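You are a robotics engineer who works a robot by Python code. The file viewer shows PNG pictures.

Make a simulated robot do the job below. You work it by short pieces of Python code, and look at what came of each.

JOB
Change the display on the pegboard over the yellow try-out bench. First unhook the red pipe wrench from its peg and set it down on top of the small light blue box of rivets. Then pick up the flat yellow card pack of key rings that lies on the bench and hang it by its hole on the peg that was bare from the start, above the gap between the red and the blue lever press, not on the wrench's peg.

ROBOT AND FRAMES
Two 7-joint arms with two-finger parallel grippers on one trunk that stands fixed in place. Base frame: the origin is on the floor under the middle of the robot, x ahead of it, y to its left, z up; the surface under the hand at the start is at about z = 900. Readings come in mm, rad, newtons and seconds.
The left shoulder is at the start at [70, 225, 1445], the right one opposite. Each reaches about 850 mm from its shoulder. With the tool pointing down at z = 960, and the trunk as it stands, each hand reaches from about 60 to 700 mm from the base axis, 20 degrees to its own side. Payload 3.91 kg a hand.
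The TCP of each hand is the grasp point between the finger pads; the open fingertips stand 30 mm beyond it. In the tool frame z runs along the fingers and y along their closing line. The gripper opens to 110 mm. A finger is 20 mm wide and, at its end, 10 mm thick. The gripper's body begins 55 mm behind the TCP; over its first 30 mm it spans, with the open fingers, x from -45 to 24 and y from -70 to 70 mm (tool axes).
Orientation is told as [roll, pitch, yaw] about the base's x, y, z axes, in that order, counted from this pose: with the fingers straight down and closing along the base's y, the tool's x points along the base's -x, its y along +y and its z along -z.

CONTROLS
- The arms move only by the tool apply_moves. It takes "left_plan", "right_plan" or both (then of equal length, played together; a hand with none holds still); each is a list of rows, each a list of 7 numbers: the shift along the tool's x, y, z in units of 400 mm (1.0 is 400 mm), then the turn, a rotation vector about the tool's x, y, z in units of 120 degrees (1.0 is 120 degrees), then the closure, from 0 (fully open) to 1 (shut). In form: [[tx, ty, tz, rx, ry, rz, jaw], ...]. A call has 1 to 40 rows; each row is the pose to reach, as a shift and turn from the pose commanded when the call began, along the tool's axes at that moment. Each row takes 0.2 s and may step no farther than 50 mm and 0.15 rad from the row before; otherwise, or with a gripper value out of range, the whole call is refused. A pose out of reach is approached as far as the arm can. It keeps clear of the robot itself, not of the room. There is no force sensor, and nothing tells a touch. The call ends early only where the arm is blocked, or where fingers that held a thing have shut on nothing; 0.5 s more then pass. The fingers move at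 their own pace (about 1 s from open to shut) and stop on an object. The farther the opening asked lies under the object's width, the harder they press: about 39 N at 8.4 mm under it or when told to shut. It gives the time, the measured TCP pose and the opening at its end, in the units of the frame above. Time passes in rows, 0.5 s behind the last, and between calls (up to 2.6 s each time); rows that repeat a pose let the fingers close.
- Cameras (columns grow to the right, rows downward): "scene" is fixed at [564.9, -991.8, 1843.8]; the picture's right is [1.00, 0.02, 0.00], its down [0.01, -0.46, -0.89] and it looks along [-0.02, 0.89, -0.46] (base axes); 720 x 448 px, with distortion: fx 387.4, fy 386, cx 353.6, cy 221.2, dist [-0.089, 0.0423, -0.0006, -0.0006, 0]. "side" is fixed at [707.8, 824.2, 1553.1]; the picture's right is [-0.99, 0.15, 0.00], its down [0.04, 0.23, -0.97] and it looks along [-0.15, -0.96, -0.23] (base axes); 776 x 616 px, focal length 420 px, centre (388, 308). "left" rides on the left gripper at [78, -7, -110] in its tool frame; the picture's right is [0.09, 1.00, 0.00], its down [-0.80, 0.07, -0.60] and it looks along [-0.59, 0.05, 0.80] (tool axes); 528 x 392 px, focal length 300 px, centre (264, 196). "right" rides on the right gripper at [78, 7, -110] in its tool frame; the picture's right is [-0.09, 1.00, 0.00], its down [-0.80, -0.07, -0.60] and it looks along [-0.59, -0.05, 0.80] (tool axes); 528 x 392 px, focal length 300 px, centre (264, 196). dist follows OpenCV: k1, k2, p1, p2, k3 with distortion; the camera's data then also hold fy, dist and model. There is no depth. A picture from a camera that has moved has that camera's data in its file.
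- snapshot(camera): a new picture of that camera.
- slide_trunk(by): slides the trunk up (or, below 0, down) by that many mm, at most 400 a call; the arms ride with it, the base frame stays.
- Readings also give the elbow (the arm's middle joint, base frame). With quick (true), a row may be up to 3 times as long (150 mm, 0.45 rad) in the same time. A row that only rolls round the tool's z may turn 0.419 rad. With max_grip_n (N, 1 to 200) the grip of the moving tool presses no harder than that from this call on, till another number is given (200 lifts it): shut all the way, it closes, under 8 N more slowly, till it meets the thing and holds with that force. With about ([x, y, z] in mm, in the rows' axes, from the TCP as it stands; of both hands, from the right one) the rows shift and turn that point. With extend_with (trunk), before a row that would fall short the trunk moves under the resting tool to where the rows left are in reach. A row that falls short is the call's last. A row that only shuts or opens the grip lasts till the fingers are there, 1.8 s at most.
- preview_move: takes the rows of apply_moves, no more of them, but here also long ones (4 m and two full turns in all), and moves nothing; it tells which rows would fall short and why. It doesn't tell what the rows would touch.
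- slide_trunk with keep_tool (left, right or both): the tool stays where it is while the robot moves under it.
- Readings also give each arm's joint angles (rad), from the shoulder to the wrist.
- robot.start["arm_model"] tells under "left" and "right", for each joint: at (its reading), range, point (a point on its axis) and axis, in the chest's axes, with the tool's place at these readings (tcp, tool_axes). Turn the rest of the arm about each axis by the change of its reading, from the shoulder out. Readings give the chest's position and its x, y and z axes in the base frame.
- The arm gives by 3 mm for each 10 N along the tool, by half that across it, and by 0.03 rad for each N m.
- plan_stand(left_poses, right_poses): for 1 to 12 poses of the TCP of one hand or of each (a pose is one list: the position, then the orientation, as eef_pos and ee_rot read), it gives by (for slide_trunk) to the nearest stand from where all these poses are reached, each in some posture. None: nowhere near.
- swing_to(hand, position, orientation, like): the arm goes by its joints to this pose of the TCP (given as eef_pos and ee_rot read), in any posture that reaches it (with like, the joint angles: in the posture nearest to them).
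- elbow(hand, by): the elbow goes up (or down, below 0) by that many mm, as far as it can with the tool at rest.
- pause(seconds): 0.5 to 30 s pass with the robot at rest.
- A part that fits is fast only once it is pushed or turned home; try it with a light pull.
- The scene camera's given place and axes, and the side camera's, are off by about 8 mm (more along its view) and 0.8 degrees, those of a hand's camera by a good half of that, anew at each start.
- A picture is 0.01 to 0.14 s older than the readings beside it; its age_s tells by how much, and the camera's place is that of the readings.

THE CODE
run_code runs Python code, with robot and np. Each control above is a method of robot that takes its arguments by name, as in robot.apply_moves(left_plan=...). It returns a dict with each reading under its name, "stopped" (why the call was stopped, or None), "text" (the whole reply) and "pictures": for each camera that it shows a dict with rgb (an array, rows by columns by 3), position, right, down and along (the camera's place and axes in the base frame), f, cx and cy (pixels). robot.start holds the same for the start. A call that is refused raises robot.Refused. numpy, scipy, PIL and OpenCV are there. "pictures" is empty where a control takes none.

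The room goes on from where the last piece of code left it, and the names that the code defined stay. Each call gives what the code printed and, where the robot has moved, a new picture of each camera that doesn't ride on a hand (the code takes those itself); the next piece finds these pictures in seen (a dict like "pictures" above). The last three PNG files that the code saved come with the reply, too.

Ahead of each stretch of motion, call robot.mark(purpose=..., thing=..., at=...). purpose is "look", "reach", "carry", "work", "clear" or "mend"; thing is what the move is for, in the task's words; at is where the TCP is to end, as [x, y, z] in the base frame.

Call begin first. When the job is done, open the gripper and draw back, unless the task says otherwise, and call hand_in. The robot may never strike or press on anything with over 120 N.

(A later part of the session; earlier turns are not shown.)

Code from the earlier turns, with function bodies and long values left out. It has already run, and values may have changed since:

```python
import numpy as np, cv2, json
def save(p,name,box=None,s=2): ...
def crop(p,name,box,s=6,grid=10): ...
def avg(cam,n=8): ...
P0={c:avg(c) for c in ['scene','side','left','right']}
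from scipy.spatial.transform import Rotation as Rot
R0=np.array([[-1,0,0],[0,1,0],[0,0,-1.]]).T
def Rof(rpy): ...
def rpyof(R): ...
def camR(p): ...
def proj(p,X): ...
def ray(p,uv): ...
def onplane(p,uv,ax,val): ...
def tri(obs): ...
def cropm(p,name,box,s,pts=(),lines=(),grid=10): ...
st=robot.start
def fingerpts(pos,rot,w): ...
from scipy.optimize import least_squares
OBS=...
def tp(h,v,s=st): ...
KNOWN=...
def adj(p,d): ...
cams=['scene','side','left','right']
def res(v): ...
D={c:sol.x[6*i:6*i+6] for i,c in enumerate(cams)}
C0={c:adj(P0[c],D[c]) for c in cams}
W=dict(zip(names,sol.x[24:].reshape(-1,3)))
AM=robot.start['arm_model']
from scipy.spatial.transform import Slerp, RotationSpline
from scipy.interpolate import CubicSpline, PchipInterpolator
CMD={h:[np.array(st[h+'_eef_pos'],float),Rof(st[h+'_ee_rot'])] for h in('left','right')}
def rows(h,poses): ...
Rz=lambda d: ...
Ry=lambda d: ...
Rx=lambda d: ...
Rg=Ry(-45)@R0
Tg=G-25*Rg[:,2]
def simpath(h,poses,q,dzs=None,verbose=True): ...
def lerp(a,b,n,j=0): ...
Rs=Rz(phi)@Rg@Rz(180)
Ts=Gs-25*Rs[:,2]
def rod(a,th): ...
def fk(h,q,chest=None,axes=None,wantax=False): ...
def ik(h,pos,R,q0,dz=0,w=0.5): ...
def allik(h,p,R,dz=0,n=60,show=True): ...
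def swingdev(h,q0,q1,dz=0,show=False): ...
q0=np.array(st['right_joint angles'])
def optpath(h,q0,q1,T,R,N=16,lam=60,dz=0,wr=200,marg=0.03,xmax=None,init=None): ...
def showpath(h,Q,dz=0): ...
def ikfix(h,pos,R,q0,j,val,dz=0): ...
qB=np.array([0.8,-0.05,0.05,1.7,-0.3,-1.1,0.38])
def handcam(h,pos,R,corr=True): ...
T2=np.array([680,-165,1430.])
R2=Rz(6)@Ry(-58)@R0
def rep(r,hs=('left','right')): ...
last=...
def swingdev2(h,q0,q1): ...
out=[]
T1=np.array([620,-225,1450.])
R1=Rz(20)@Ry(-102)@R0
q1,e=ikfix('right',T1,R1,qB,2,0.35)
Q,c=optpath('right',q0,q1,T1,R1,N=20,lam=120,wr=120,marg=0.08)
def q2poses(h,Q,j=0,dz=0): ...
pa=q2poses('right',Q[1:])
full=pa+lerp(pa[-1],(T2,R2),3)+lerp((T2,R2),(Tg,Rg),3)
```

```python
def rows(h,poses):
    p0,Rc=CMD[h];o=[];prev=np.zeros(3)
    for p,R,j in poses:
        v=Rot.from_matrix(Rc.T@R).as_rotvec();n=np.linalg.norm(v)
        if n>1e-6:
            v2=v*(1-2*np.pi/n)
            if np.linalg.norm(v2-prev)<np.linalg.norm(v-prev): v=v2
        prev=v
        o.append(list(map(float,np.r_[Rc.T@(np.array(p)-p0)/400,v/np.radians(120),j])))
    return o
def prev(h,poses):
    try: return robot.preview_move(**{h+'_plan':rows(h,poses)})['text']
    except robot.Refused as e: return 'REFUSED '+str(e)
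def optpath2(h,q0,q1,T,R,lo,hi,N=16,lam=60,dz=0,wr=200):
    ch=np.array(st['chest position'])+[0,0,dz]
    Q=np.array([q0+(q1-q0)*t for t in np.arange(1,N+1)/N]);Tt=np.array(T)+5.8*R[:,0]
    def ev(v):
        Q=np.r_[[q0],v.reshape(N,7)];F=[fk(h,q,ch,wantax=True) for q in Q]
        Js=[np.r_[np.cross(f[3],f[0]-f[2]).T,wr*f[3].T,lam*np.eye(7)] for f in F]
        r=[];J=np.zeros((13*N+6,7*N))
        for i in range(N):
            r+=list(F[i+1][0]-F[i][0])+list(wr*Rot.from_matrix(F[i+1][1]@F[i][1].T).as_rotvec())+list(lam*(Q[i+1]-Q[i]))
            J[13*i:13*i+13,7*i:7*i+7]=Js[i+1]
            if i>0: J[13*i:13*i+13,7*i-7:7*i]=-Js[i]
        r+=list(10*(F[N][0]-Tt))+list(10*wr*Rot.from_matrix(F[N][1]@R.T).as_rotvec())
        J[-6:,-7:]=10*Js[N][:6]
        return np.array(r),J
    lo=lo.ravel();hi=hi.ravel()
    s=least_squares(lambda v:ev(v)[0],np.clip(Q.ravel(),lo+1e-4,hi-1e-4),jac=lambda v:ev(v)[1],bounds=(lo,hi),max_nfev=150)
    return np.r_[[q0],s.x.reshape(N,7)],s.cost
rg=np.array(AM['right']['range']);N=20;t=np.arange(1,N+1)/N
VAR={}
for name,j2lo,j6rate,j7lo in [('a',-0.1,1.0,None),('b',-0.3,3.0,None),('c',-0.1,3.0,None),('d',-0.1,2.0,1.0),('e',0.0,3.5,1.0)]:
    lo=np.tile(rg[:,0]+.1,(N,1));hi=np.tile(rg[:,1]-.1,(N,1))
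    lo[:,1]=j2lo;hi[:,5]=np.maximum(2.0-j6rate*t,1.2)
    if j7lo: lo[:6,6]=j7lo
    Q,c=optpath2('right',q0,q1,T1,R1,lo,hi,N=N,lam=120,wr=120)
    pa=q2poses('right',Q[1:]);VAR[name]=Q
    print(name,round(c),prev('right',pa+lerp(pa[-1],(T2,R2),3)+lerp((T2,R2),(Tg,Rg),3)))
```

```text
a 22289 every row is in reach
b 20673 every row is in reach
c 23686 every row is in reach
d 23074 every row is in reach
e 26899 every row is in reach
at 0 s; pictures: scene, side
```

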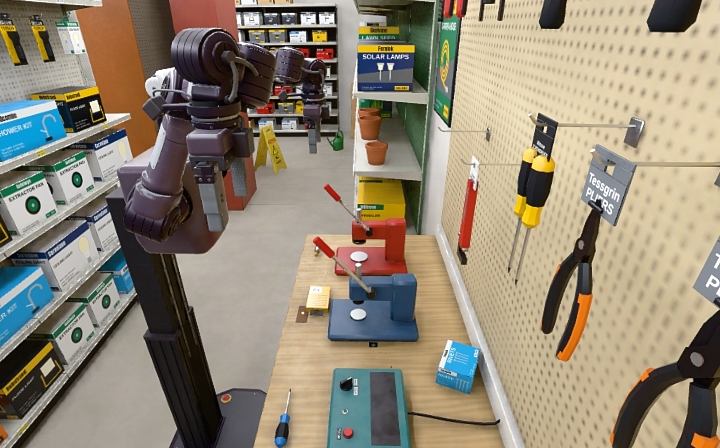

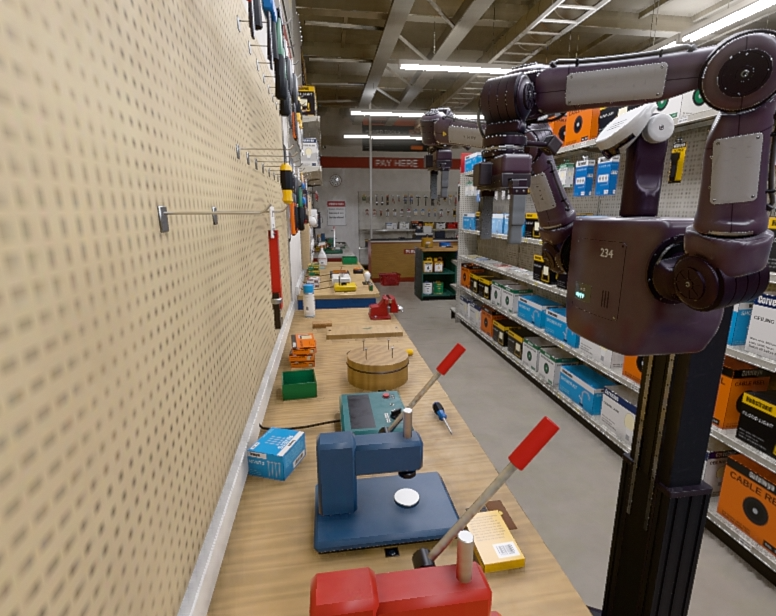

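```python
def smooth(h,way,dp=40,dr=0.135,ease=(1.0,1.5),start=None,jaw0=None,pchip=True):
    """way: list of (p,R,jaw); spline from the commanded pose, rows of even pace with eased ends"""
    s0=CMD[h] if start is None else start
    Ps=np.array([s0[0]]+[w[0] for w in way],float);Rs_=Rot.from_matrix([s0[1]]+[w[1] for w in way])
    Js=np.array([way[0][2] if jaw0 is None else jaw0]+[w[2] for w in way],float)
    seg=np.maximum(np.linalg.norm(np.diff(Ps,axis=0),axis=1)/dp,(Rs_[:-1].inv()*Rs_[1:]).magnitude()/dr)+1e-6
    u=np.r_[0,np.cumsum(seg)]
    fp=PchipInterpolator(u,Ps) if pchip else CubicSpline(u,Ps,bc_type='natural')
    qs=Rs_.as_quat()
    for i in range(1,len(qs)):
        if qs[i]@qs[i-1]<0: qs[i]*=-1
    fq=PchipInterpolator(u,qs) if pchip else CubicSpline(u,qs,bc_type='natural')
    uu=np.linspace(0,u[-1],1000);pp=fp(uu);rr=Rot.from_quat(fq(uu))
    c=np.r_[0,np.cumsum(np.maximum(np.linalg.norm(np.diff(pp,axis=0),axis=1)/dp,(rr[:-1].inv()*rr[1:]).magnitude()/dr)+1e-9)]
    n=int(np.ceil(c[-1]))
    while True:
        k=np.arange(n)+.5
        wgt=np.minimum(1,np.minimum((k+.25)/(ease[0]+.5),(n-k+.25)/(ease[1]+.5)))
        if c[-1]/wgt.sum()<=1: break
        n+=1
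    us=np.interp(np.cumsum(wgt)/wgt.sum()*c[-1],c,uu)
    return [(fp(x),Rot.from_quat(fq(x)).as_matrix(),float(np.interp(x,u,Js))) for x in us]
def go(h,poses,**kw):
    global last
    r=robot.apply_moves(**{h+'_plan':rows(h,poses)},**kw);last=r
    rep(r,(h,))
    err=np.array(r[h+'_eef_pos'])-poses[-1][0];er=Rot.from_matrix(Rof(r[h+'_ee_rot'])@poses[-1][1].T).as_rotvec()
    print('err',err.round(1),er.round(3))
    if r['stopped'] or np.linalg.norm(err)>6: print(r['text'])
    if r['stopped']: CMD[h]=[np.array(r[h+'_eef_pos'],float),Rof(r[h+'_ee_rot'])]
    else: CMD[h]=[np.array(poses[-1][0],float),poses[-1][1].copy()]
    return r
showpath('right',VAR['a'])
pa=smooth('right',q2poses('right',VAR['a'][2::2]),dr=0.145,pchip=False);print(len(pa))
print(prev('right',pa))
Rm=Slerp([0,1],Rot.from_matrix([Rg,Rs]))(.5).as_matrix()
print(prev('right',pa[1::2]+[pa[-1],(T2,R2,0),(Tg,Rg,0),(Tg+[-60,0,15],Rg,0)]+lerp((Tg+[-70,0,15],Rg),(Ts+[-70,0,340],Rs),8)+[(Ts+[0,0,300],Rs,0)]))
```

```text
[ 2.72 -0.1   2.15  1.25 -1.21  2.01  1.03] [ 359. -478. 1616.] [ 0. -0.  0.] el [ 203. -212. 1714.]
[ 2.55 -0.1   2.05  1.16 -1.22  1.95  0.96] [ 374. -505. 1607.] [-9.  8.  0.] el [ 245. -213. 1688.]
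[ 2.37 -0.1   1.94  1.07 -1.24  1.9   0.9 ] [ 387. -526. 1599.] [-19.  18.  -1.] el [ 285. -214. 1654.]
[ 2.18 -0.1   1.8   1.   -1.26  1.85  0.84] [ 400. -541. 1592.] [-30.  29.  -5.] el [ 320. -215. 1611.]
[ 1.98 -0.1   1.66  0.96 -1.28  1.8   0.78] [ 412. -548. 1586.] [-44.  40. -13.] el [ 346. -215. 1563.]
[ 1.79 -0.1   1.51  0.94 -1.3   1.75  0.73] [ 423. -546. 1580.] [-62.  50. -27.] el [ 363. -215. 1512.]
[ 1.62 -0.1   1.38  0.95 -1.31  1.68  0.68] [ 435. -538. 1575.] [-87.  55. -47.] el [ 370. -215. 1462.]
[ 1.45 -0.1   1.28  0.98 -1.31  1.58  0.65] [ 447. -525. 1570.] [-115.   55.  -72.] el [ 369. -214. 1415.]
[ 1.3  -0.1   1.19  1.03 -1.31  1.48  0.61] [ 459. -508. 1564.] [-138.   50.  -92.] el [ 362. -214. 1372.]
[ 1.17 -0.1   1.12  1.09 -1.3   1.36  0.59] [ 471. -488. 1558.] [-154.   41. -106.] el [ 350. -213. 1335.]
[ 1.05 -0.1   1.06  1.17 -1.28  1.23  0.56] [ 485. -467. 1551.] [-165.   30. -115.] el [ 335. -213. 1303.]
[ 0.94 -0.1   1.    1.25 -1.26  1.09  0.54] [ 499. -444. 1544.] [-172.   19. -121.] el [ 319. -212. 1276.]
[ 0.84 -0.1   0.96  1.33 -1.23  0.95  0.52] [ 513. -421. 1536.] [-177.    7. -126.] el [ 301. -212. 1253.]
[ 0.75 -0.1   0.91  1.42 -1.2   0.8   0.5 ] [ 528. -397. 1527.] [ 179.   -5. -130.] el [ 284. -211. 1234.]
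[ 0.67 -0.1   0.86  1.52 -1.17  0.65  0.49] [ 543. -373. 1518.] [ 176.  -16. -133.] el [ 267. -210. 1218.]
[ 0.6  -0.1   0.81  1.61 -1.13  0.48  0.47] [ 558. -348. 1509.] [ 174.  -27. -136.] el [ 252. -210. 1205.]
[ 0.54 -0.1   0.75  1.71 -1.08  0.31  0.46] [ 572. -324. 1498.] [ 173.  -38. -139.] el [ 238. -209. 1195.]
[ 0.49 -0.1   0.68  1.8  -1.04  0.12  0.44] [ 586. -299. 1487.] [ 173.  -48. -143.] el [ 226. -208. 1188.]
[ 0.46 -0.1   0.6   1.87 -0.99 -0.08  0.42] [ 599. -274. 1475.] [ 173.  -59. -147.] el [ 217. -207. 1182.]
[ 0.43 -0.1   0.51  1.94 -0.93 -0.29  0.4 ] [ 610. -250. 1463.] [ 175.  -68. -152.] el [ 211. -205. 1179.]
[ 0.42 -0.1   0.42  1.99 -0.86 -0.51  0.37] [ 620. -225. 1450.] [-180.  -78. -160.] el [ 209. -203. 1179.]
34
every row is in reach
every row is in reach
at 0 s; pictures: scene, side
```

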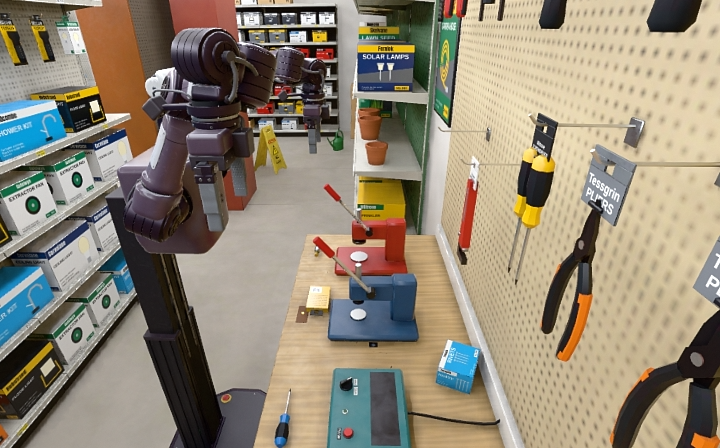

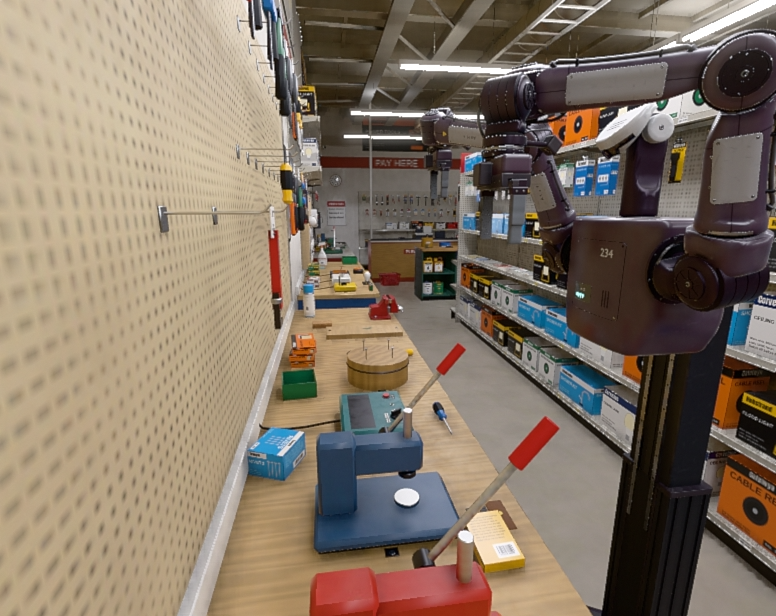

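```python
robot.mark(purpose='reach',thing='red pipe wrench',at=[float(x) for x in Tg])
r=go('right',pa);rep(r)
V1=avg('right',4);S1=r;F1={c:avg(c,4) for c in('scene','side')}
crop(V1,'a.png',(0,0,528,392),2,20)
```

```text
t 7.8 stopped None
right [619.4, -225.5, 1450.3] [ 179.9  -77.9 -159.7] 109.9 [0.368, 0.058, 0.314, 2.03, -0.756, -0.463, 0.489] elbow [196.6, -248.7, 1173.8]
chest [5.2, -0.2, 1445.1]
err [-0.5 -0.1  0.2] [ 0.     0.001 -0.002]
t 7.8 stopped None
left [418.3, 136.0, 1529.5] [0.1 0.1 0. ] 110.2 [2.941, 0.216, -2.391, 1.6, -1.463, 1.272, 2.412] elbow [145.2, 275.9, 1733.5]
right [619.4, -225.5, 1450.3] [ 179.9  -77.9 -159.7] 109.9 [0.368, 0.058, 0.314, 2.03, -0.756, -0.463, 0.489] elbow [196.6, -248.7, 1173.8]
chest [5.2, -0.2, 1445.1]
at 8 s; pictures: scene, side, a.png
```

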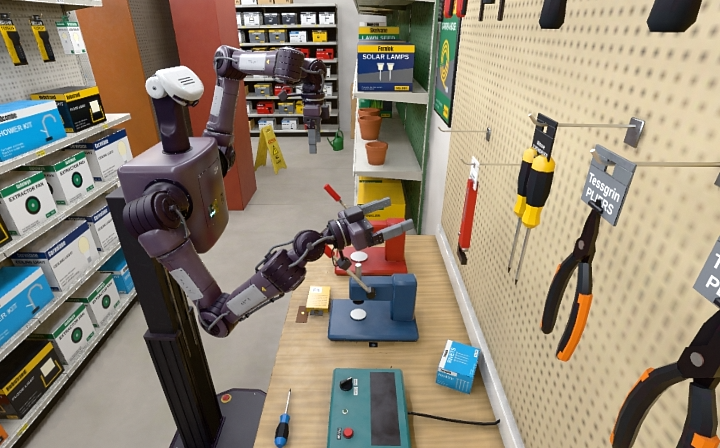

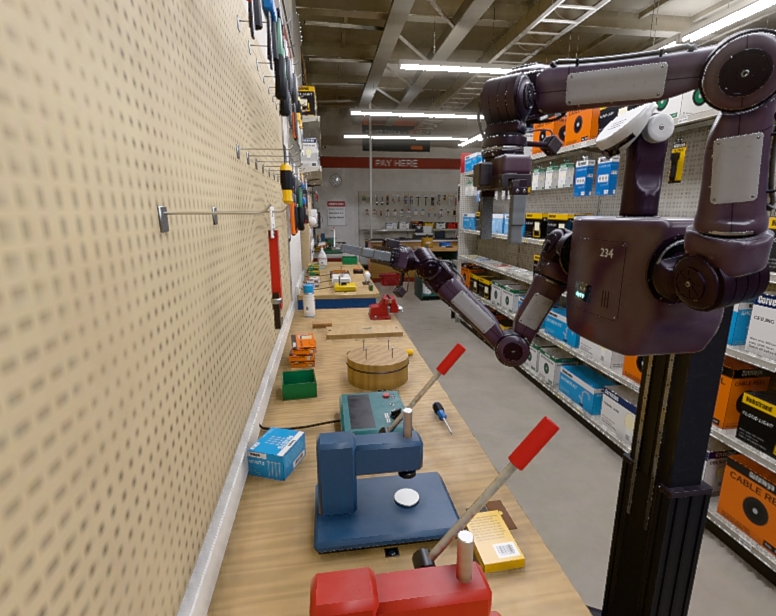

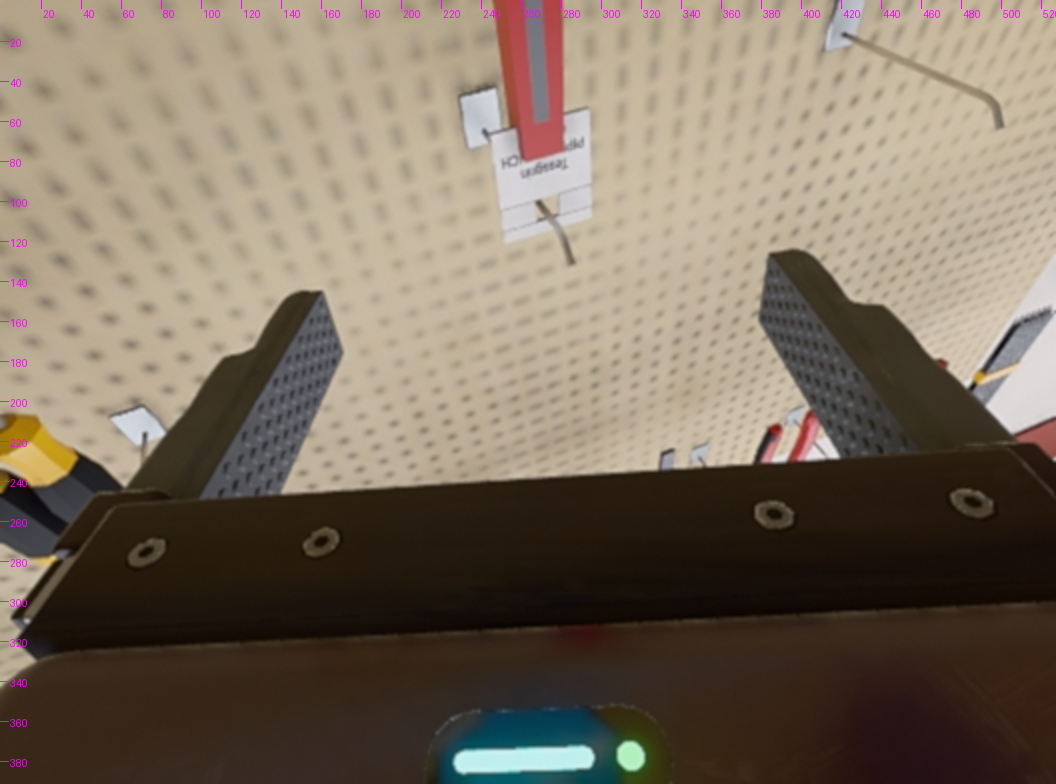

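```python
c1=adj(V1,D['right'])
cropm(c1,'a.png',(220,30,320,140),9,[W['w_tip'],W['w_bend']])
cropm(c1,'b.png',(400,0,520,80),9,[W['bare_tip'],W['bare_bend'],W['bare_root']])
cropm(adj(F1['scene'],D['scene']),'c.png',(300,180,430,290),8,fingerpts(S1['right_eef_pos'],S1['right_ee_rot'],110)+[V1['position']])
```

```text
at 8 s; pictures: a.png, b.png, c.png
```

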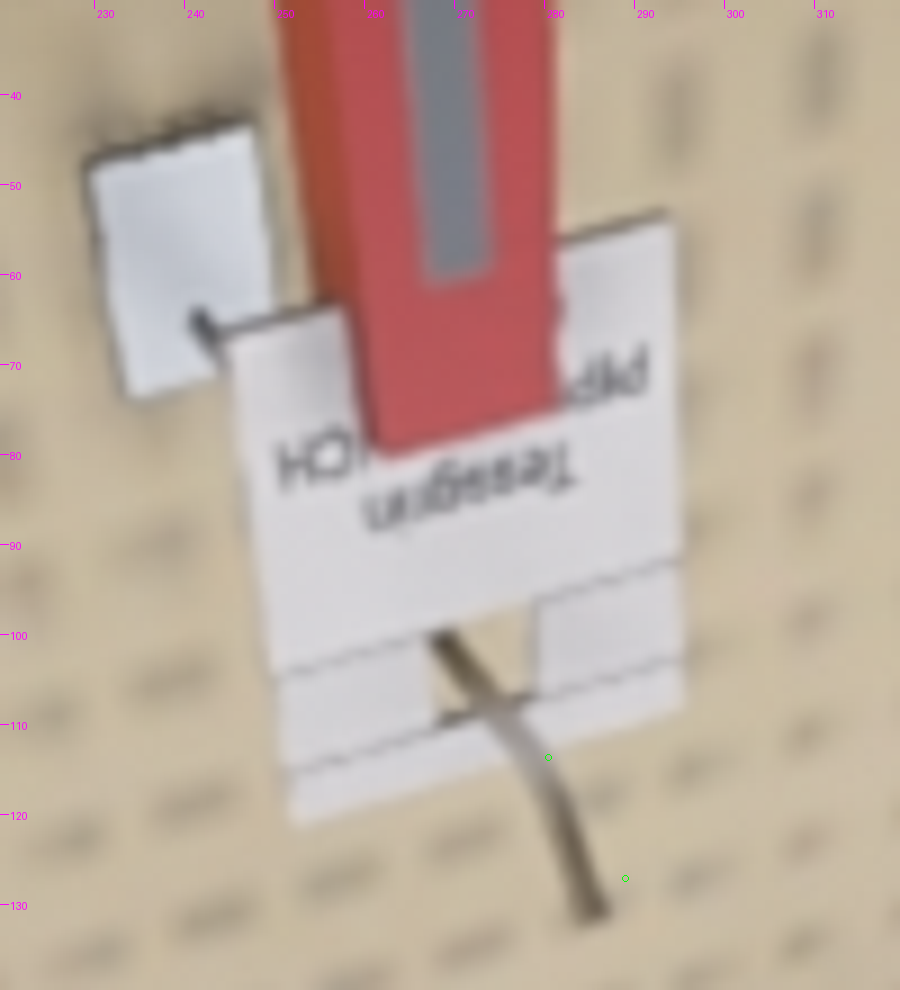

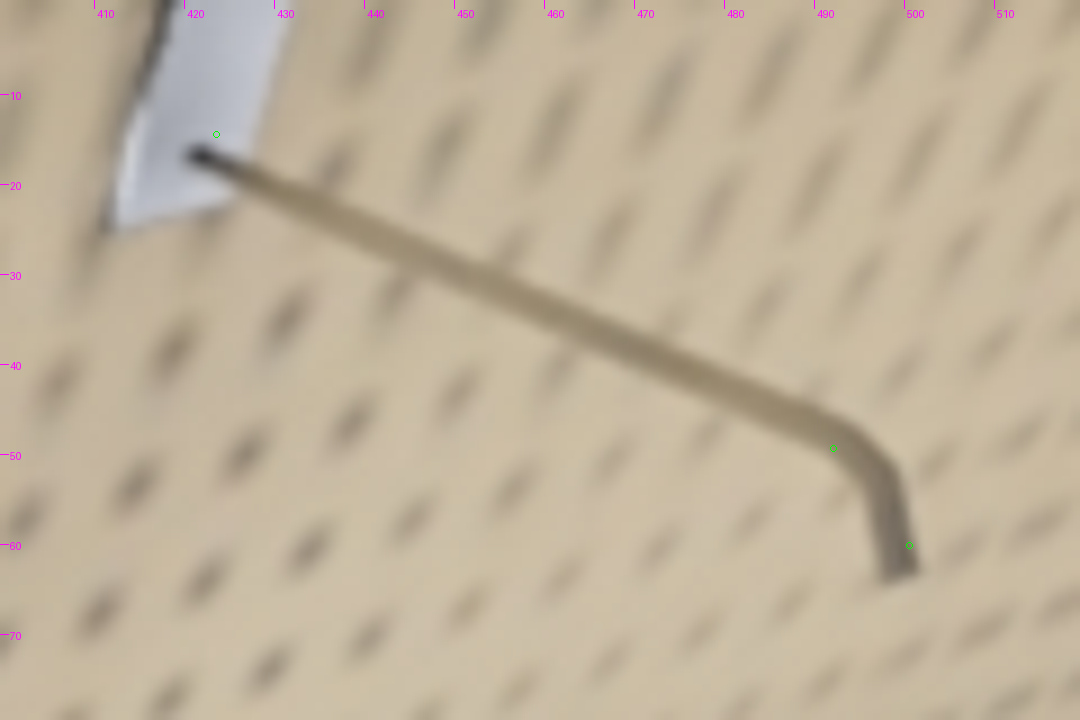

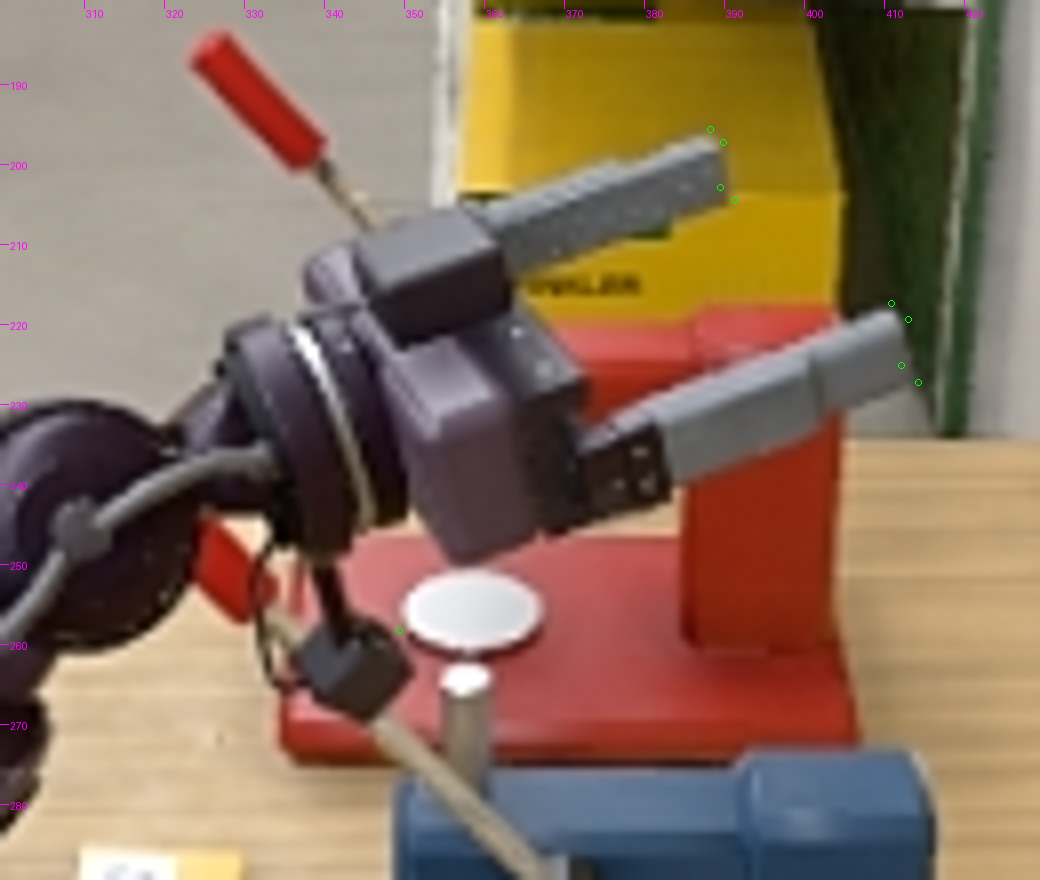

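```python
VIEWS={c:(c,P0[c]) for c in cams};VIEWS['v1']=('right',V1)
OBS['w_tip']['v1']=(285.5,131.4);OBS['bare_tip']['v1']=(499.6,63.7);OBS['bare_root']['v1']=(421.4,16.7)
OBS['w_root']=dict(v1=(241.7,64.5),side=(215,211.8))
OBS['tag_t-']=dict(v1=(252.3,121.5),scene=(478.3,162));OBS['tag_t+']=dict(v1=(295.9,108.4),scene=(472.0,155.3))
KNOWN+=[('right',tp('right',[10,-55,30]),(160.5,145)),('right',tp('right',[-10,-55,30]),(171,175.5)),('right',tp('right',[10,55,30]),(384,126.5)),('right',tp('right',[-10,55,30]),(379.5,159.5)),
 ('left',tp('left',[-10,-55,30]),(159.5,162)),('left',tp('left',[-10,55,30]),(357.5,179)),
 ('scene',tp('right',[0,55,30],S1),(389.9,201.2)),('scene',tp('right',[0,-62,30],S1),(412.5,223))]
SAME=[('bare_tip','bare_bend',1),('bare_tip','bare_root',1),('w_tip','w_bend',1),('w_tip','w_root',1),('w_root','bare_root',0),('w_tip','bare_tip',0)]
def BA(verbose=()):
    global D,W,C0
    names=list(OBS);ix={n:i for i,n in enumerate(names)}
    X0=np.array([W[n] if n in W else tri([(VIEWS[c][1],uv) for c,uv in OBS[n].items()])[0] for n in names])
    per={v:([ix[n] for n in names if v in OBS[n]],np.array([OBS[n][v] for n in names if v in OBS[n]])) for v in VIEWS}
    def res(v):
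        C={k:adj(p,v[6*cams.index(c):6*cams.index(c)+6]) for k,(c,p) in VIEWS.items()}
        X=v[24:].reshape(-1,3);r=[]
        for k,(I,uv) in per.items():
            if len(I): r+=list(((proj(C[k],X[I])-uv)/0.6).ravel())
        for c,x,uv in KNOWN: r+=list((proj(C[c],x)-uv)/(1.0 if c in('scene','side') else 1.5))
        for a,b,k in SAME: r.append((X[ix[a],k]-X[ix[b],k])/0.7)
        for i,c in enumerate(cams):
            k=1 if i<2 else .55
            r+=list(v[6*i:6*i+3]/(np.array([5,5,9])*k))+list(v[6*i+3:6*i+6]/(0.009*k))
        return np.array(r)
    sol=least_squares(res,np.r_[np.concatenate([D[c] for c in cams]),X0.ravel()],x_scale=np.r_[np.tile([1,1,1,.001,.001,.001],4),np.ones(X0.size)],loss='soft_l1')
    D={c:sol.x[6*i:6*i+6] for i,c in enumerate(cams)};C0={k:adj(p,D[c]) for k,(c,p) in VIEWS.items()}
    W=dict(zip(names,sol.x[24:].reshape(-1,3)))
    for c in cams: print(c,D[c])
    for n in names:
        if any(n.startswith(x) for x in verbose): print(n,W[n].round(1),[(c,*(proj(C0[c],W[n])-uv).round(1).tolist()) for c,uv in OBS[n].items()])
    print([(c,*(proj(C0[c],x)-uv).round(1).tolist()) for c,x,uv in KNOWN])
BA(('box','pk','bare','w_','tag','speck','bbolt'))
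c1=C0['v1']
for uv in [(261.9,80.8),(281.7,75.1),(254,0),(280.3,0)]: print('handle',onplane(c1,uv,0,810).round(1))
for X,Y in [(428,632),(535,600),(535,697),(440,725),(228,338),(675,218)]: print('hole/tag',onplane(c1,(220+X/9-.5,30+Y/9-.5),0,819).round(1))
```

```text
scene [-5.258  6.002 -4.022  0.003  0.006 -0.001]
side [-0.044 -2.938  9.968 -0.004  0.005 -0.001]
left [ 2.447  2.217 -4.226  0.002  0.01   0.01 ]
right [-3.961  1.894  4.951  0.007  0.003 -0.003]
boxA [ 826.3 -119.9  971.3] [('scene', -0.3, 0.1), ('side', -0.2, -0.1)]
boxB [ 916.3 -158.9  971.4] [('scene', -0.8, -0.3), ('side', -0.1, 0.2), ('right', -0.7, 0.4)]
boxC [ 869.2 -267.   972.6] [('scene', 0.2, 0.0), ('side', 0.2, -0.0), ('right', 0.1, -0.1)]
boxD [ 779.8 -228.6  971.3] [('scene', -0.2, 0.1), ('side', 0.0, 0.1), ('right', 0.0, 0.3)]
boxDb [ 779.4 -228.   903.6] [('scene', -0.1, -0.3), ('side', -0.2, 0.0), ('right', -0.3, -0.2)]
boxCb [ 871.2 -266.5  901.5] [('scene', -0.1, 0.1), ('right', 0.1, 0.1)]
pk-+ [361.8 207.5 923.5] [('scene', 0.2, 0.1), ('side', 0.1, -0.0)]
pk++ [440.3 208.6 921.4] [('scene', 0.2, 0.0), ('side', -0.0, -0.0), ('left', 0.0, -0.1)]
pk+- [441.1  80.  921.1] [('scene', -0.0, -0.1), ('left', 0.0, -0.1), ('right', -0.0, 0.1)]
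pk-- [360.8  78.1 923.6] [('scene', -0.0, -0.0), ('side', -0.0, 0.0)]
bare_tip [ 785.3  147.3 1559.8] [('scene', -0.2, -0.2), ('side', -0.0, -0.5), ('v1', 0.2, -0.4)]
bare_bend [ 797.3  147.2 1548.2] [('scene', -0.8, -0.4), ('side', -0.3, 0.1)]
bare_root [ 935.8  147.8 1547.6] [('scene', 0.6, 0.1), ('side', 0.4, -0.0), ('v1', -0.3, -0.0)]
w_tip [ 785.2 -150.2 1559.6] [('scene', 0.1, 0.1), ('side', 0.1, -0.3), ('v1', 0.1, -0.1)]
w_bend [ 798.1 -150.2 1547.4] [('scene', -0.2, -0.2), ('side', -0.2, 0.1)]
bbolt- [599.6 -79.2 904.6] [('scene', -0.1, 0.1), ('right', 0.1, 0.1)]
bbolt+ [599.5 137.1 904.8] [('left', -0.1, 0.2), ('side', 0.2, 0.1)]
speck [ 653.3 -168.2  901.8] [('scene', -0.2, 0.0), ('left', 0.1, 0.1), ('right', -0.1, 0.0)]
w_root [ 935.8 -149.9 1546.8] [('v1', -0.3, -0.1), ('side', 0.2, -0.2)]
tag_t- [ 819.6 -176.9 1559.5] [('v1', 0.2, 0.2), ('scene', 0.3, 0.5)]
tag_t+ [ 818.5 -122.2 1558.6] [('v1', -0.0, -0.1), ('scene', -0.1, -0.1)]
[('scene', 0.0, -0.1), ('scene', -1.2, 0.2), ('scene', -0.0, -0.2), ('scene', -0.0, 0.1), ('side', -0.7, 0.8), ('side', 0.5, -0.2), ('side', 0.1, -0.5), ('side', -0.7, -0.2), ('left', 1.0, -0.9), ('left', -0.3, -0.2), ('right', 0.3, -0.7), ('right', 0.8, 1.9), ('right', -0.4, -1.1), ('right', -1.5, 1.9), ('left', 1.4, 1.2), ('left', -1.2, 0.6), ('scene', 0.5, -0.0), ('scene', 0.2, 0.0)]
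handle [ 810.  -163.6 1508.3]
handle [ 810.  -141.6 1508.2]
handle [ 810.  -163.3 1436.4]
handle [ 810.  -139.6 1440.8]
hole/tag [ 819.  -156.9 1536.8]
hole/tag [ 819.  -142.5 1536.7]
hole/tag [ 819.  -143.3 1550.3]
hole/tag [ 819.  -156.4 1550.2]
hole/tag [ 819.  -176.9 1494.2]
hole/tag [ 819.  -122.8 1494.4]
at 8 s; pictures: none, as the robot has not moved
```

```python
G=np.array([820,-152,1405.]);Tg=G-25*Rg[:,2]
T2=np.array([690,-165,1428.]);R2=Rz(4)@Ry(-55)@R0
pa=smooth('right',[(T2,R2,0)]);print(len(pa),prev('right',pa+lerp((T2,R2),(Tg,Rg),3)))
robot.mark(purpose='reach',thing='red pipe wrench',at=[float(x) for x in Tg])
r=go('right',pa)
V2=avg('right',4);S2=r;F2={c:avg(c,4) for c in('scene','side')}
crop(V2,'a.png',(180,0,380,240),4.5,10)
```

```text
8 every row is in reach
t 10.0 stopped None
right [687.5, -163.7, 1429.1] [ -0.2 -54.8   4. ] 109.9 [0.892, -0.054, 0.051, 1.637, -0.796, -1.569, 0.702] elbow [313.3, -209.8, 1271.9]
chest [5.1, 0.4, 1445.2]
err [-2.5  1.3  1.1] [-0.003  0.004 -0.003]
at 10 s; pictures: scene, side, a.png
```

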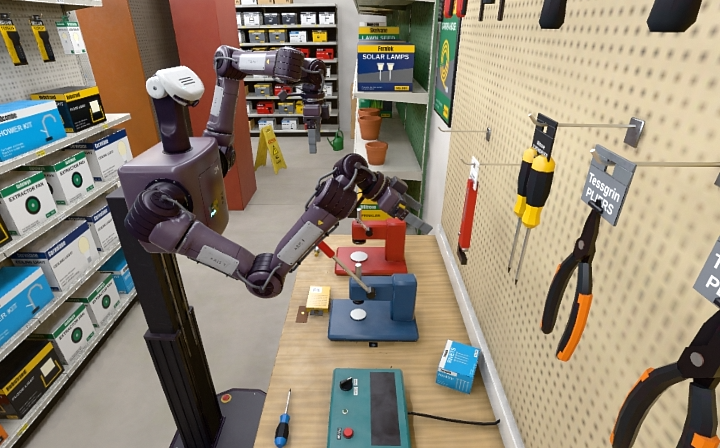

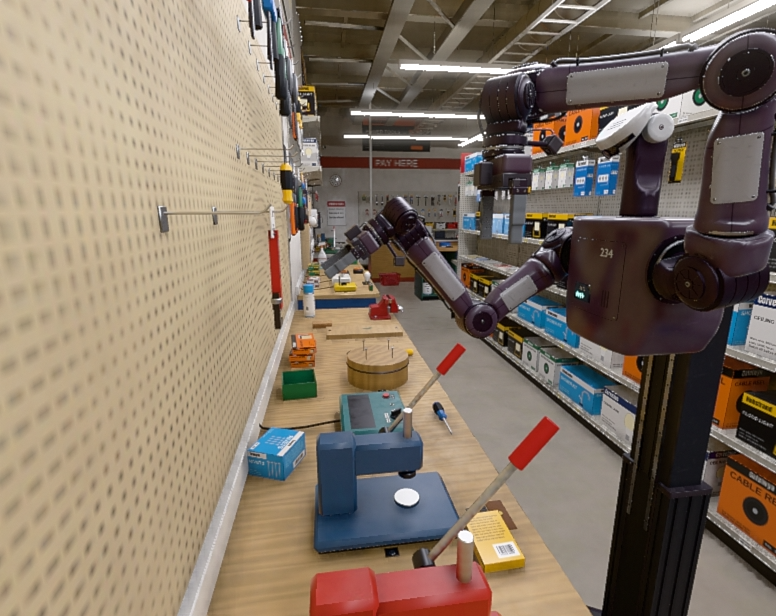

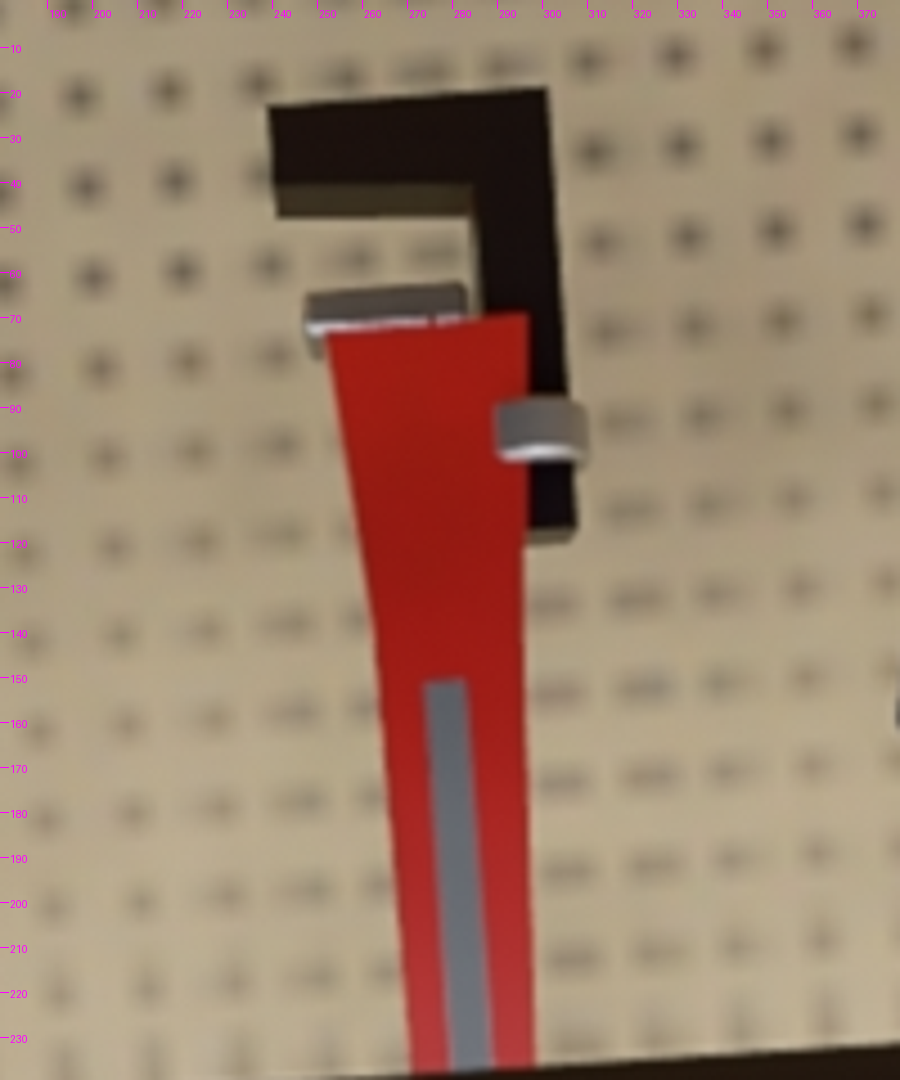

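```python
c2=adj(V2,D['right']);VIEWS['v2']=('right',V2)
u2=lambda X,Y:(180+X/4.5-.5,Y/4.5-.5)
for n,uv in dict(tagtop=(271,205.5),hTL=(267.8,229.7),hTR=(277.3,229.7),hBR=(282,308.5),hBL=(271.5,290),hBR2=(281,290),blackTop=(275,292),nutL=(271.3,300),nutR=(281.5,300),botL=(274.5,328),botR=(280.3,328)).items():
    print(n,onplane(C0['side'],uv,1,-138).round(1))
red=[onplane(c2,u2(*p),0,809) for p in [(326,335),(528,313),(523,600),(527,850),(537,1065),(413,1072),(391,850),(372,610)]]
blk=[onplane(c2,u2(*p),0,813) for p in [(268,107),(547,88),(578,527),(500,532),(472,183),(274,186)]]
print(np.round(red,1));print(np.round(blk,1))
print('jaw',[onplane(c2,u2(*p),0,811).round(1) for p in [(306,295),(467,283),(467,318)]],'nut',[onplane(c2,u2(*p),0,815).round(1) for p in [(495,400),(588,400),(540,455)]])
def area(poly):
    p=np.array(poly)[:,1:];x,y=p.T;c=x*np.roll(y,-1)-np.roll(x,-1)*y;A=c.sum()/2
    return abs(A),np.array([((x+np.roll(x,-1))*c).sum(),((y+np.roll(y,-1))*c).sum()])/(6*A)
redp=red[:5]+[[809,-140.5,1508],[809,-162.5,1508]]+red[5:]
a1,c_1=area(redp);a2,c_2=area(blk);print(a1,c_1,a2,c_2)
vol=[(a1*20,c_1),(a2*12,c_2),(30*17*7,np.array([-158,1326])),(1500,np.array([-130,1350]))]
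print('COM',sum(v*c for v,c in vol)/sum(v for v,c in vol),'vol',sum(v for v,c in vol))
cropm(C0['side'],'a.png',(245,195,295,225),22,[W['bare_tip'],W['bare_bend'],W['w_tip'],W['w_bend']],grid=5)
for X,Y in [(600,325),(750,390),(810,417),(845,437),(870,460),(885,490),(893,535),(901,578)]: print('bare',onplane(C0['v1'],(400+X/9-.5,Y/9-.5),1,147.4).round(1))
```

```text
tagtop [ 817.8 -138.  1559.3]
hTL [ 827.8 -138.  1508.4]
hTR [ 807.8 -138.  1508.2]
hBR [ 808.1 -138.  1332.4]
hBL [ 828.5 -138.  1375.7]
hBR2 [ 807.8 -138.  1375.1]
blackTop [ 821.1 -138.  1370.9]
nutL [ 830.3 -138.  1352.9]
nutR [ 808.  -138.  1352.1]
botL [ 827.4 -138.  1287.3]
botR [ 814.5 -138.  1286.7]
[[ 809.  -169.8 1334.6]
 [ 809.  -132.4 1333.2]
 [ 809.  -137.  1385.6]
 [ 809.  -139.5 1431.8]
 [ 809.  -140.4 1472.1]
 [ 809.  -163.7 1471.7]
 [ 809.  -164.7 1430. ]
 [ 809.  -165.  1385.4]]
[[ 813.  -177.4 1290.5]
 [ 813.  -125.3 1290.5]
 [ 813.  -125.2 1372. ]
 [ 813.  -139.9 1371.9]
 [ 813.  -140.5 1307. ]
 [ 813.  -177.4 1305. ]]
jaw [array([ 811. , -172.9, 1326.3]), array([ 811. , -143. , 1326.1]), array([ 811. , -143.4, 1332.5])] nut [array([ 815. , -138.8, 1346.7]), array([ 815. , -121.3, 1347.9]), array([ 815. , -131.1, 1357.6])]
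4711.388869909453 [-151.482 1413.452] 1796.704228302944 [-140.994 1320.543]
COM [-149.537 1393.507] vol 120858.2281378244
bare [ 846.7  147.4 1546.4]
bare [ 819.   147.4 1546.4]
bare [ 808.5  147.4 1546.5]
bare [ 802.3  147.4 1547. ]
bare [ 797.3  147.4 1548.4]
bare [ 793.3  147.4 1551.1]
bare [ 789.2  147.4 1555.8]
bare [ 785.3  147.4 1560.4]
at 10 s; pictures: a.png
```

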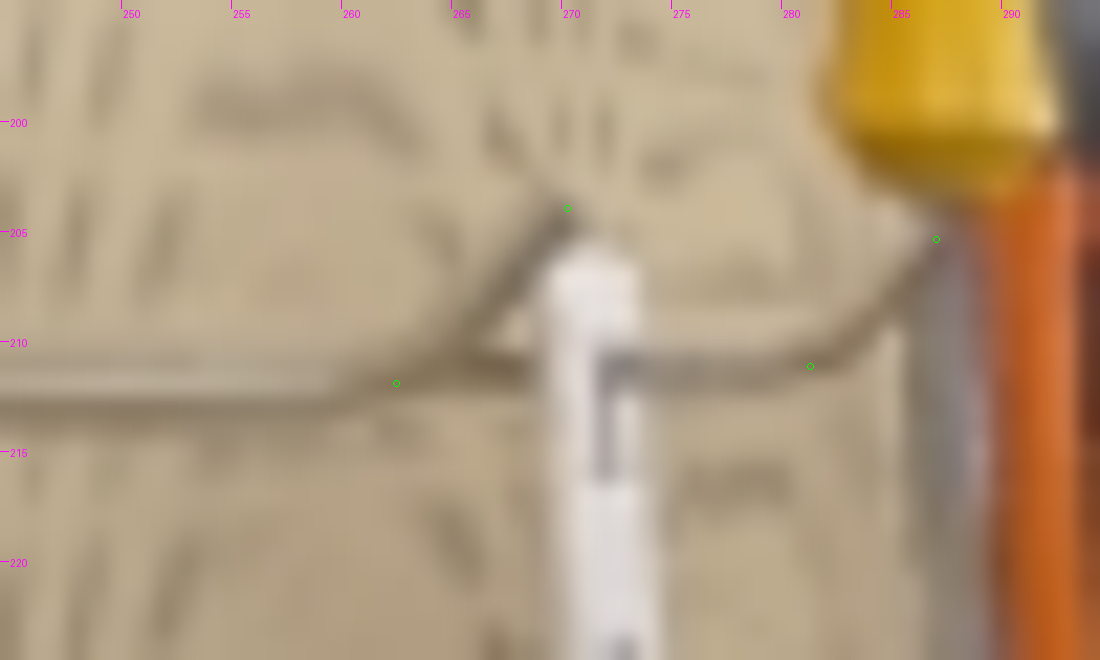

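```python
def now():
    return robot.snapshot(camera='scene')
s=now();print(s.keys());print(s['text'])
print(V2['position'],handcam('right',S2['right_eef_pos'],Rof(S2['right_ee_rot']),False)['position'])
print(V1['position'],handcam('right',S1['right_eef_pos'],Rof(S1['right_ee_rot']),False)['position'])
def line_y(obs):
    A=[];b=[]
    for c,uv in obs:
        o,d=ray(C0[c],uv);n=np.array([d[2],-d[0]]);n/=np.linalg.norm(n);A.append(n);b.append(n@o[[0,2]])
    x=np.linalg.lstsq(np.array(A),np.array(b),rcond=None)[0];return x,np.array(A)@x-b
print('rail edge',line_y([('scene',(473.7,327)),('scene',(497.8,381.2)),('side',(255.6,416.3)),('side',(235.9,465.4)),('right',(337.8,209.9)),('right',(402.8,204.9))]))
print('rail/wall',line_y([('scene',(478,325)),('scene',(499.5,370)),('side',(248.5,415)),('side',(234.6,451)),('right',(337.8,214.9))]))
print('rail foot',line_y([('scene',(464.3,325)),('scene',(490.5,404)),('side',(264.3,415)),('side',(242.5,489)),('right',(337.8,196.5))]))
```

```text
dict_keys(['stopped', 'text', 'taken', 'pictures'])
taken
[ 552.7 -165.7 1427.2] [ 552.724 -164.897 1427.501]
[ 532.  -249.5 1350.2] [ 532.204 -249.072 1350.251]
rail edge (array([930.768, 961.924]), array([-4.819,  8.627, -5.436,  2.481,  0.296, -1.194]))
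rail/wall (array([943.886, 972.707]), array([-6.063,  7.222, -1.285,  0.505, -0.397]))
rail foot (array([920.35 , 904.555]), array([-1.22 ,  1.221, -0.566,  0.576, -0.012]))
at 10 s; pictures: none, as the robot has not moved
```

```python
def poseof(h,p):
    r0=camR(P0[h])@Rof(st[h+'_ee_rot']);t0=Rof(st[h+'_ee_rot']).T@(P0[h]['position']-np.array(st[h+'_eef_pos']))
    R=Rot.from_matrix(camR(p).T@r0).as_matrix();return p['position']-R@t0,R
def flines(pos,R,w):
    L=[]
    for s in(-1,1):
        c=[pos+R@np.array([x,s*w/2,z]) for x,z in[(-10,-20),(-10,30),(10,30),(10,-20)]]
        L+=list(zip(c[:-1],c[1:]))
    return L
p,R=poseof('right',V2);print(p,np.degrees(rpyof(R)))
cropm(adj(F2['side'],D['side']),'a.png',(260,225,370,295),10,lines=flines(p,R,110))
cropm(adj(F2['scene'],D['scene']),'b.png',(380,180,490,250),10,lines=flines(p,R,110))
```

```text
[ 687.473 -164.424 1428.947] [ -0.153 -54.841   3.983]
at 10 s; pictures: a.png, b.png
```

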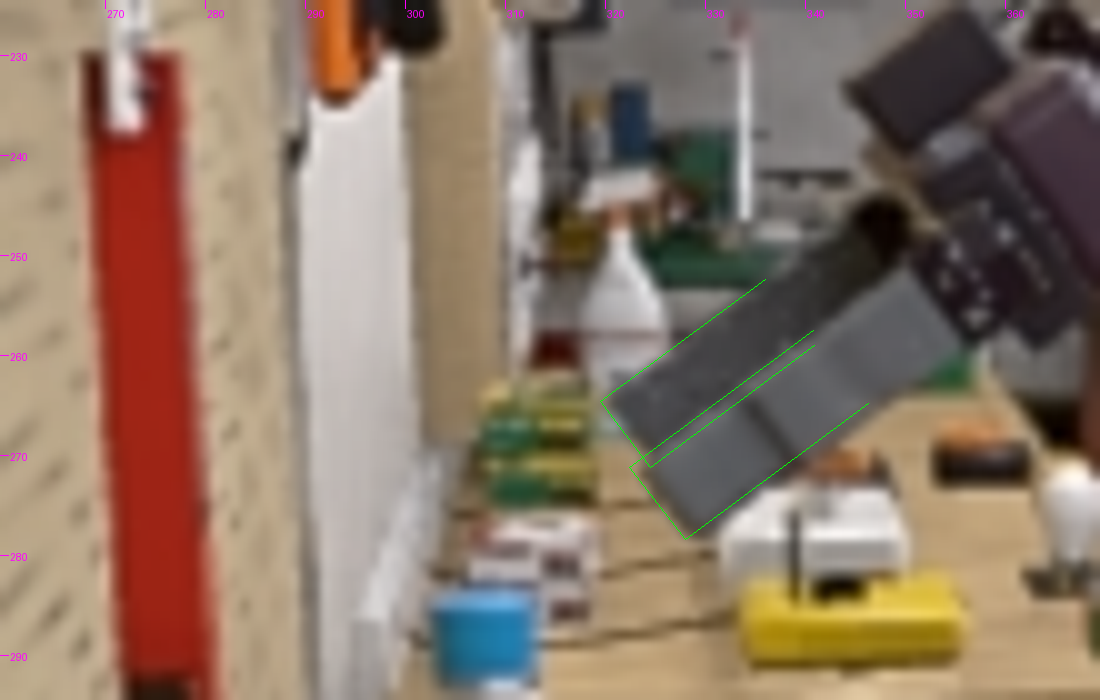

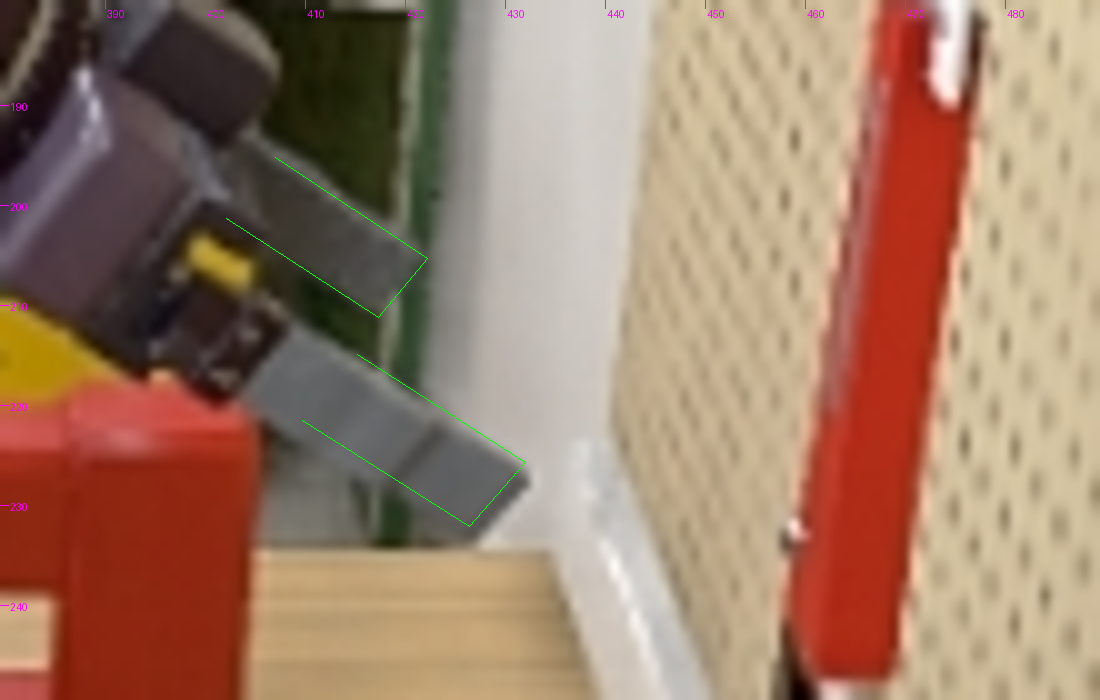

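```python
G=np.array([819,-151.5,1398.]);Tg=G-25*Rg[:,2]
pa=smooth('right',[(Tg+[-45,-1,7],Ry(-47)@R0,0.35),(Tg+[1,0,0],Rg,0.45)],dp=30,jaw0=0.1,ease=(1,2));print(len(pa),prev('right',pa))
robot.mark(purpose='reach',thing='red pipe wrench',at=[float(x) for x in Tg])
r=go('right',pa)
V3=avg('right',4);F3={c:avg(c,4) for c in('scene','side')}
p,R=poseof('right',V3);print(p,Tg,np.degrees(rpyof(R)))
cropm(adj(F3['side'],D['side']),'a.png',(250,190,350,335),7,lines=flines(p,R,r['right_gripper_width']))
cropm(adj(V3,D['right']),'b.png',(130,0,400,260),3.5,pts=red+blk)
```

```text
6 every row is in reach
t 12.3 stopped None
right [800.1, -150.5, 1417.0] [ -0.4 -45.2   0.2] 62.0 [1.285, 0.031, -0.19, 0.904, -0.548, -1.353, 0.689] elbow [363.4, -230.9, 1379.2]
chest [6.0, -0.3, 1445.4]
err [-2.2  1.   1.3] [-0.005 -0.004 -0.002]
[ 801.368 -150.094 1417.865] [ 801.322 -151.5   1415.678] [ -0.275 -45.269   0.183]
at 12 s; pictures: scene, side, a.png, b.png
```

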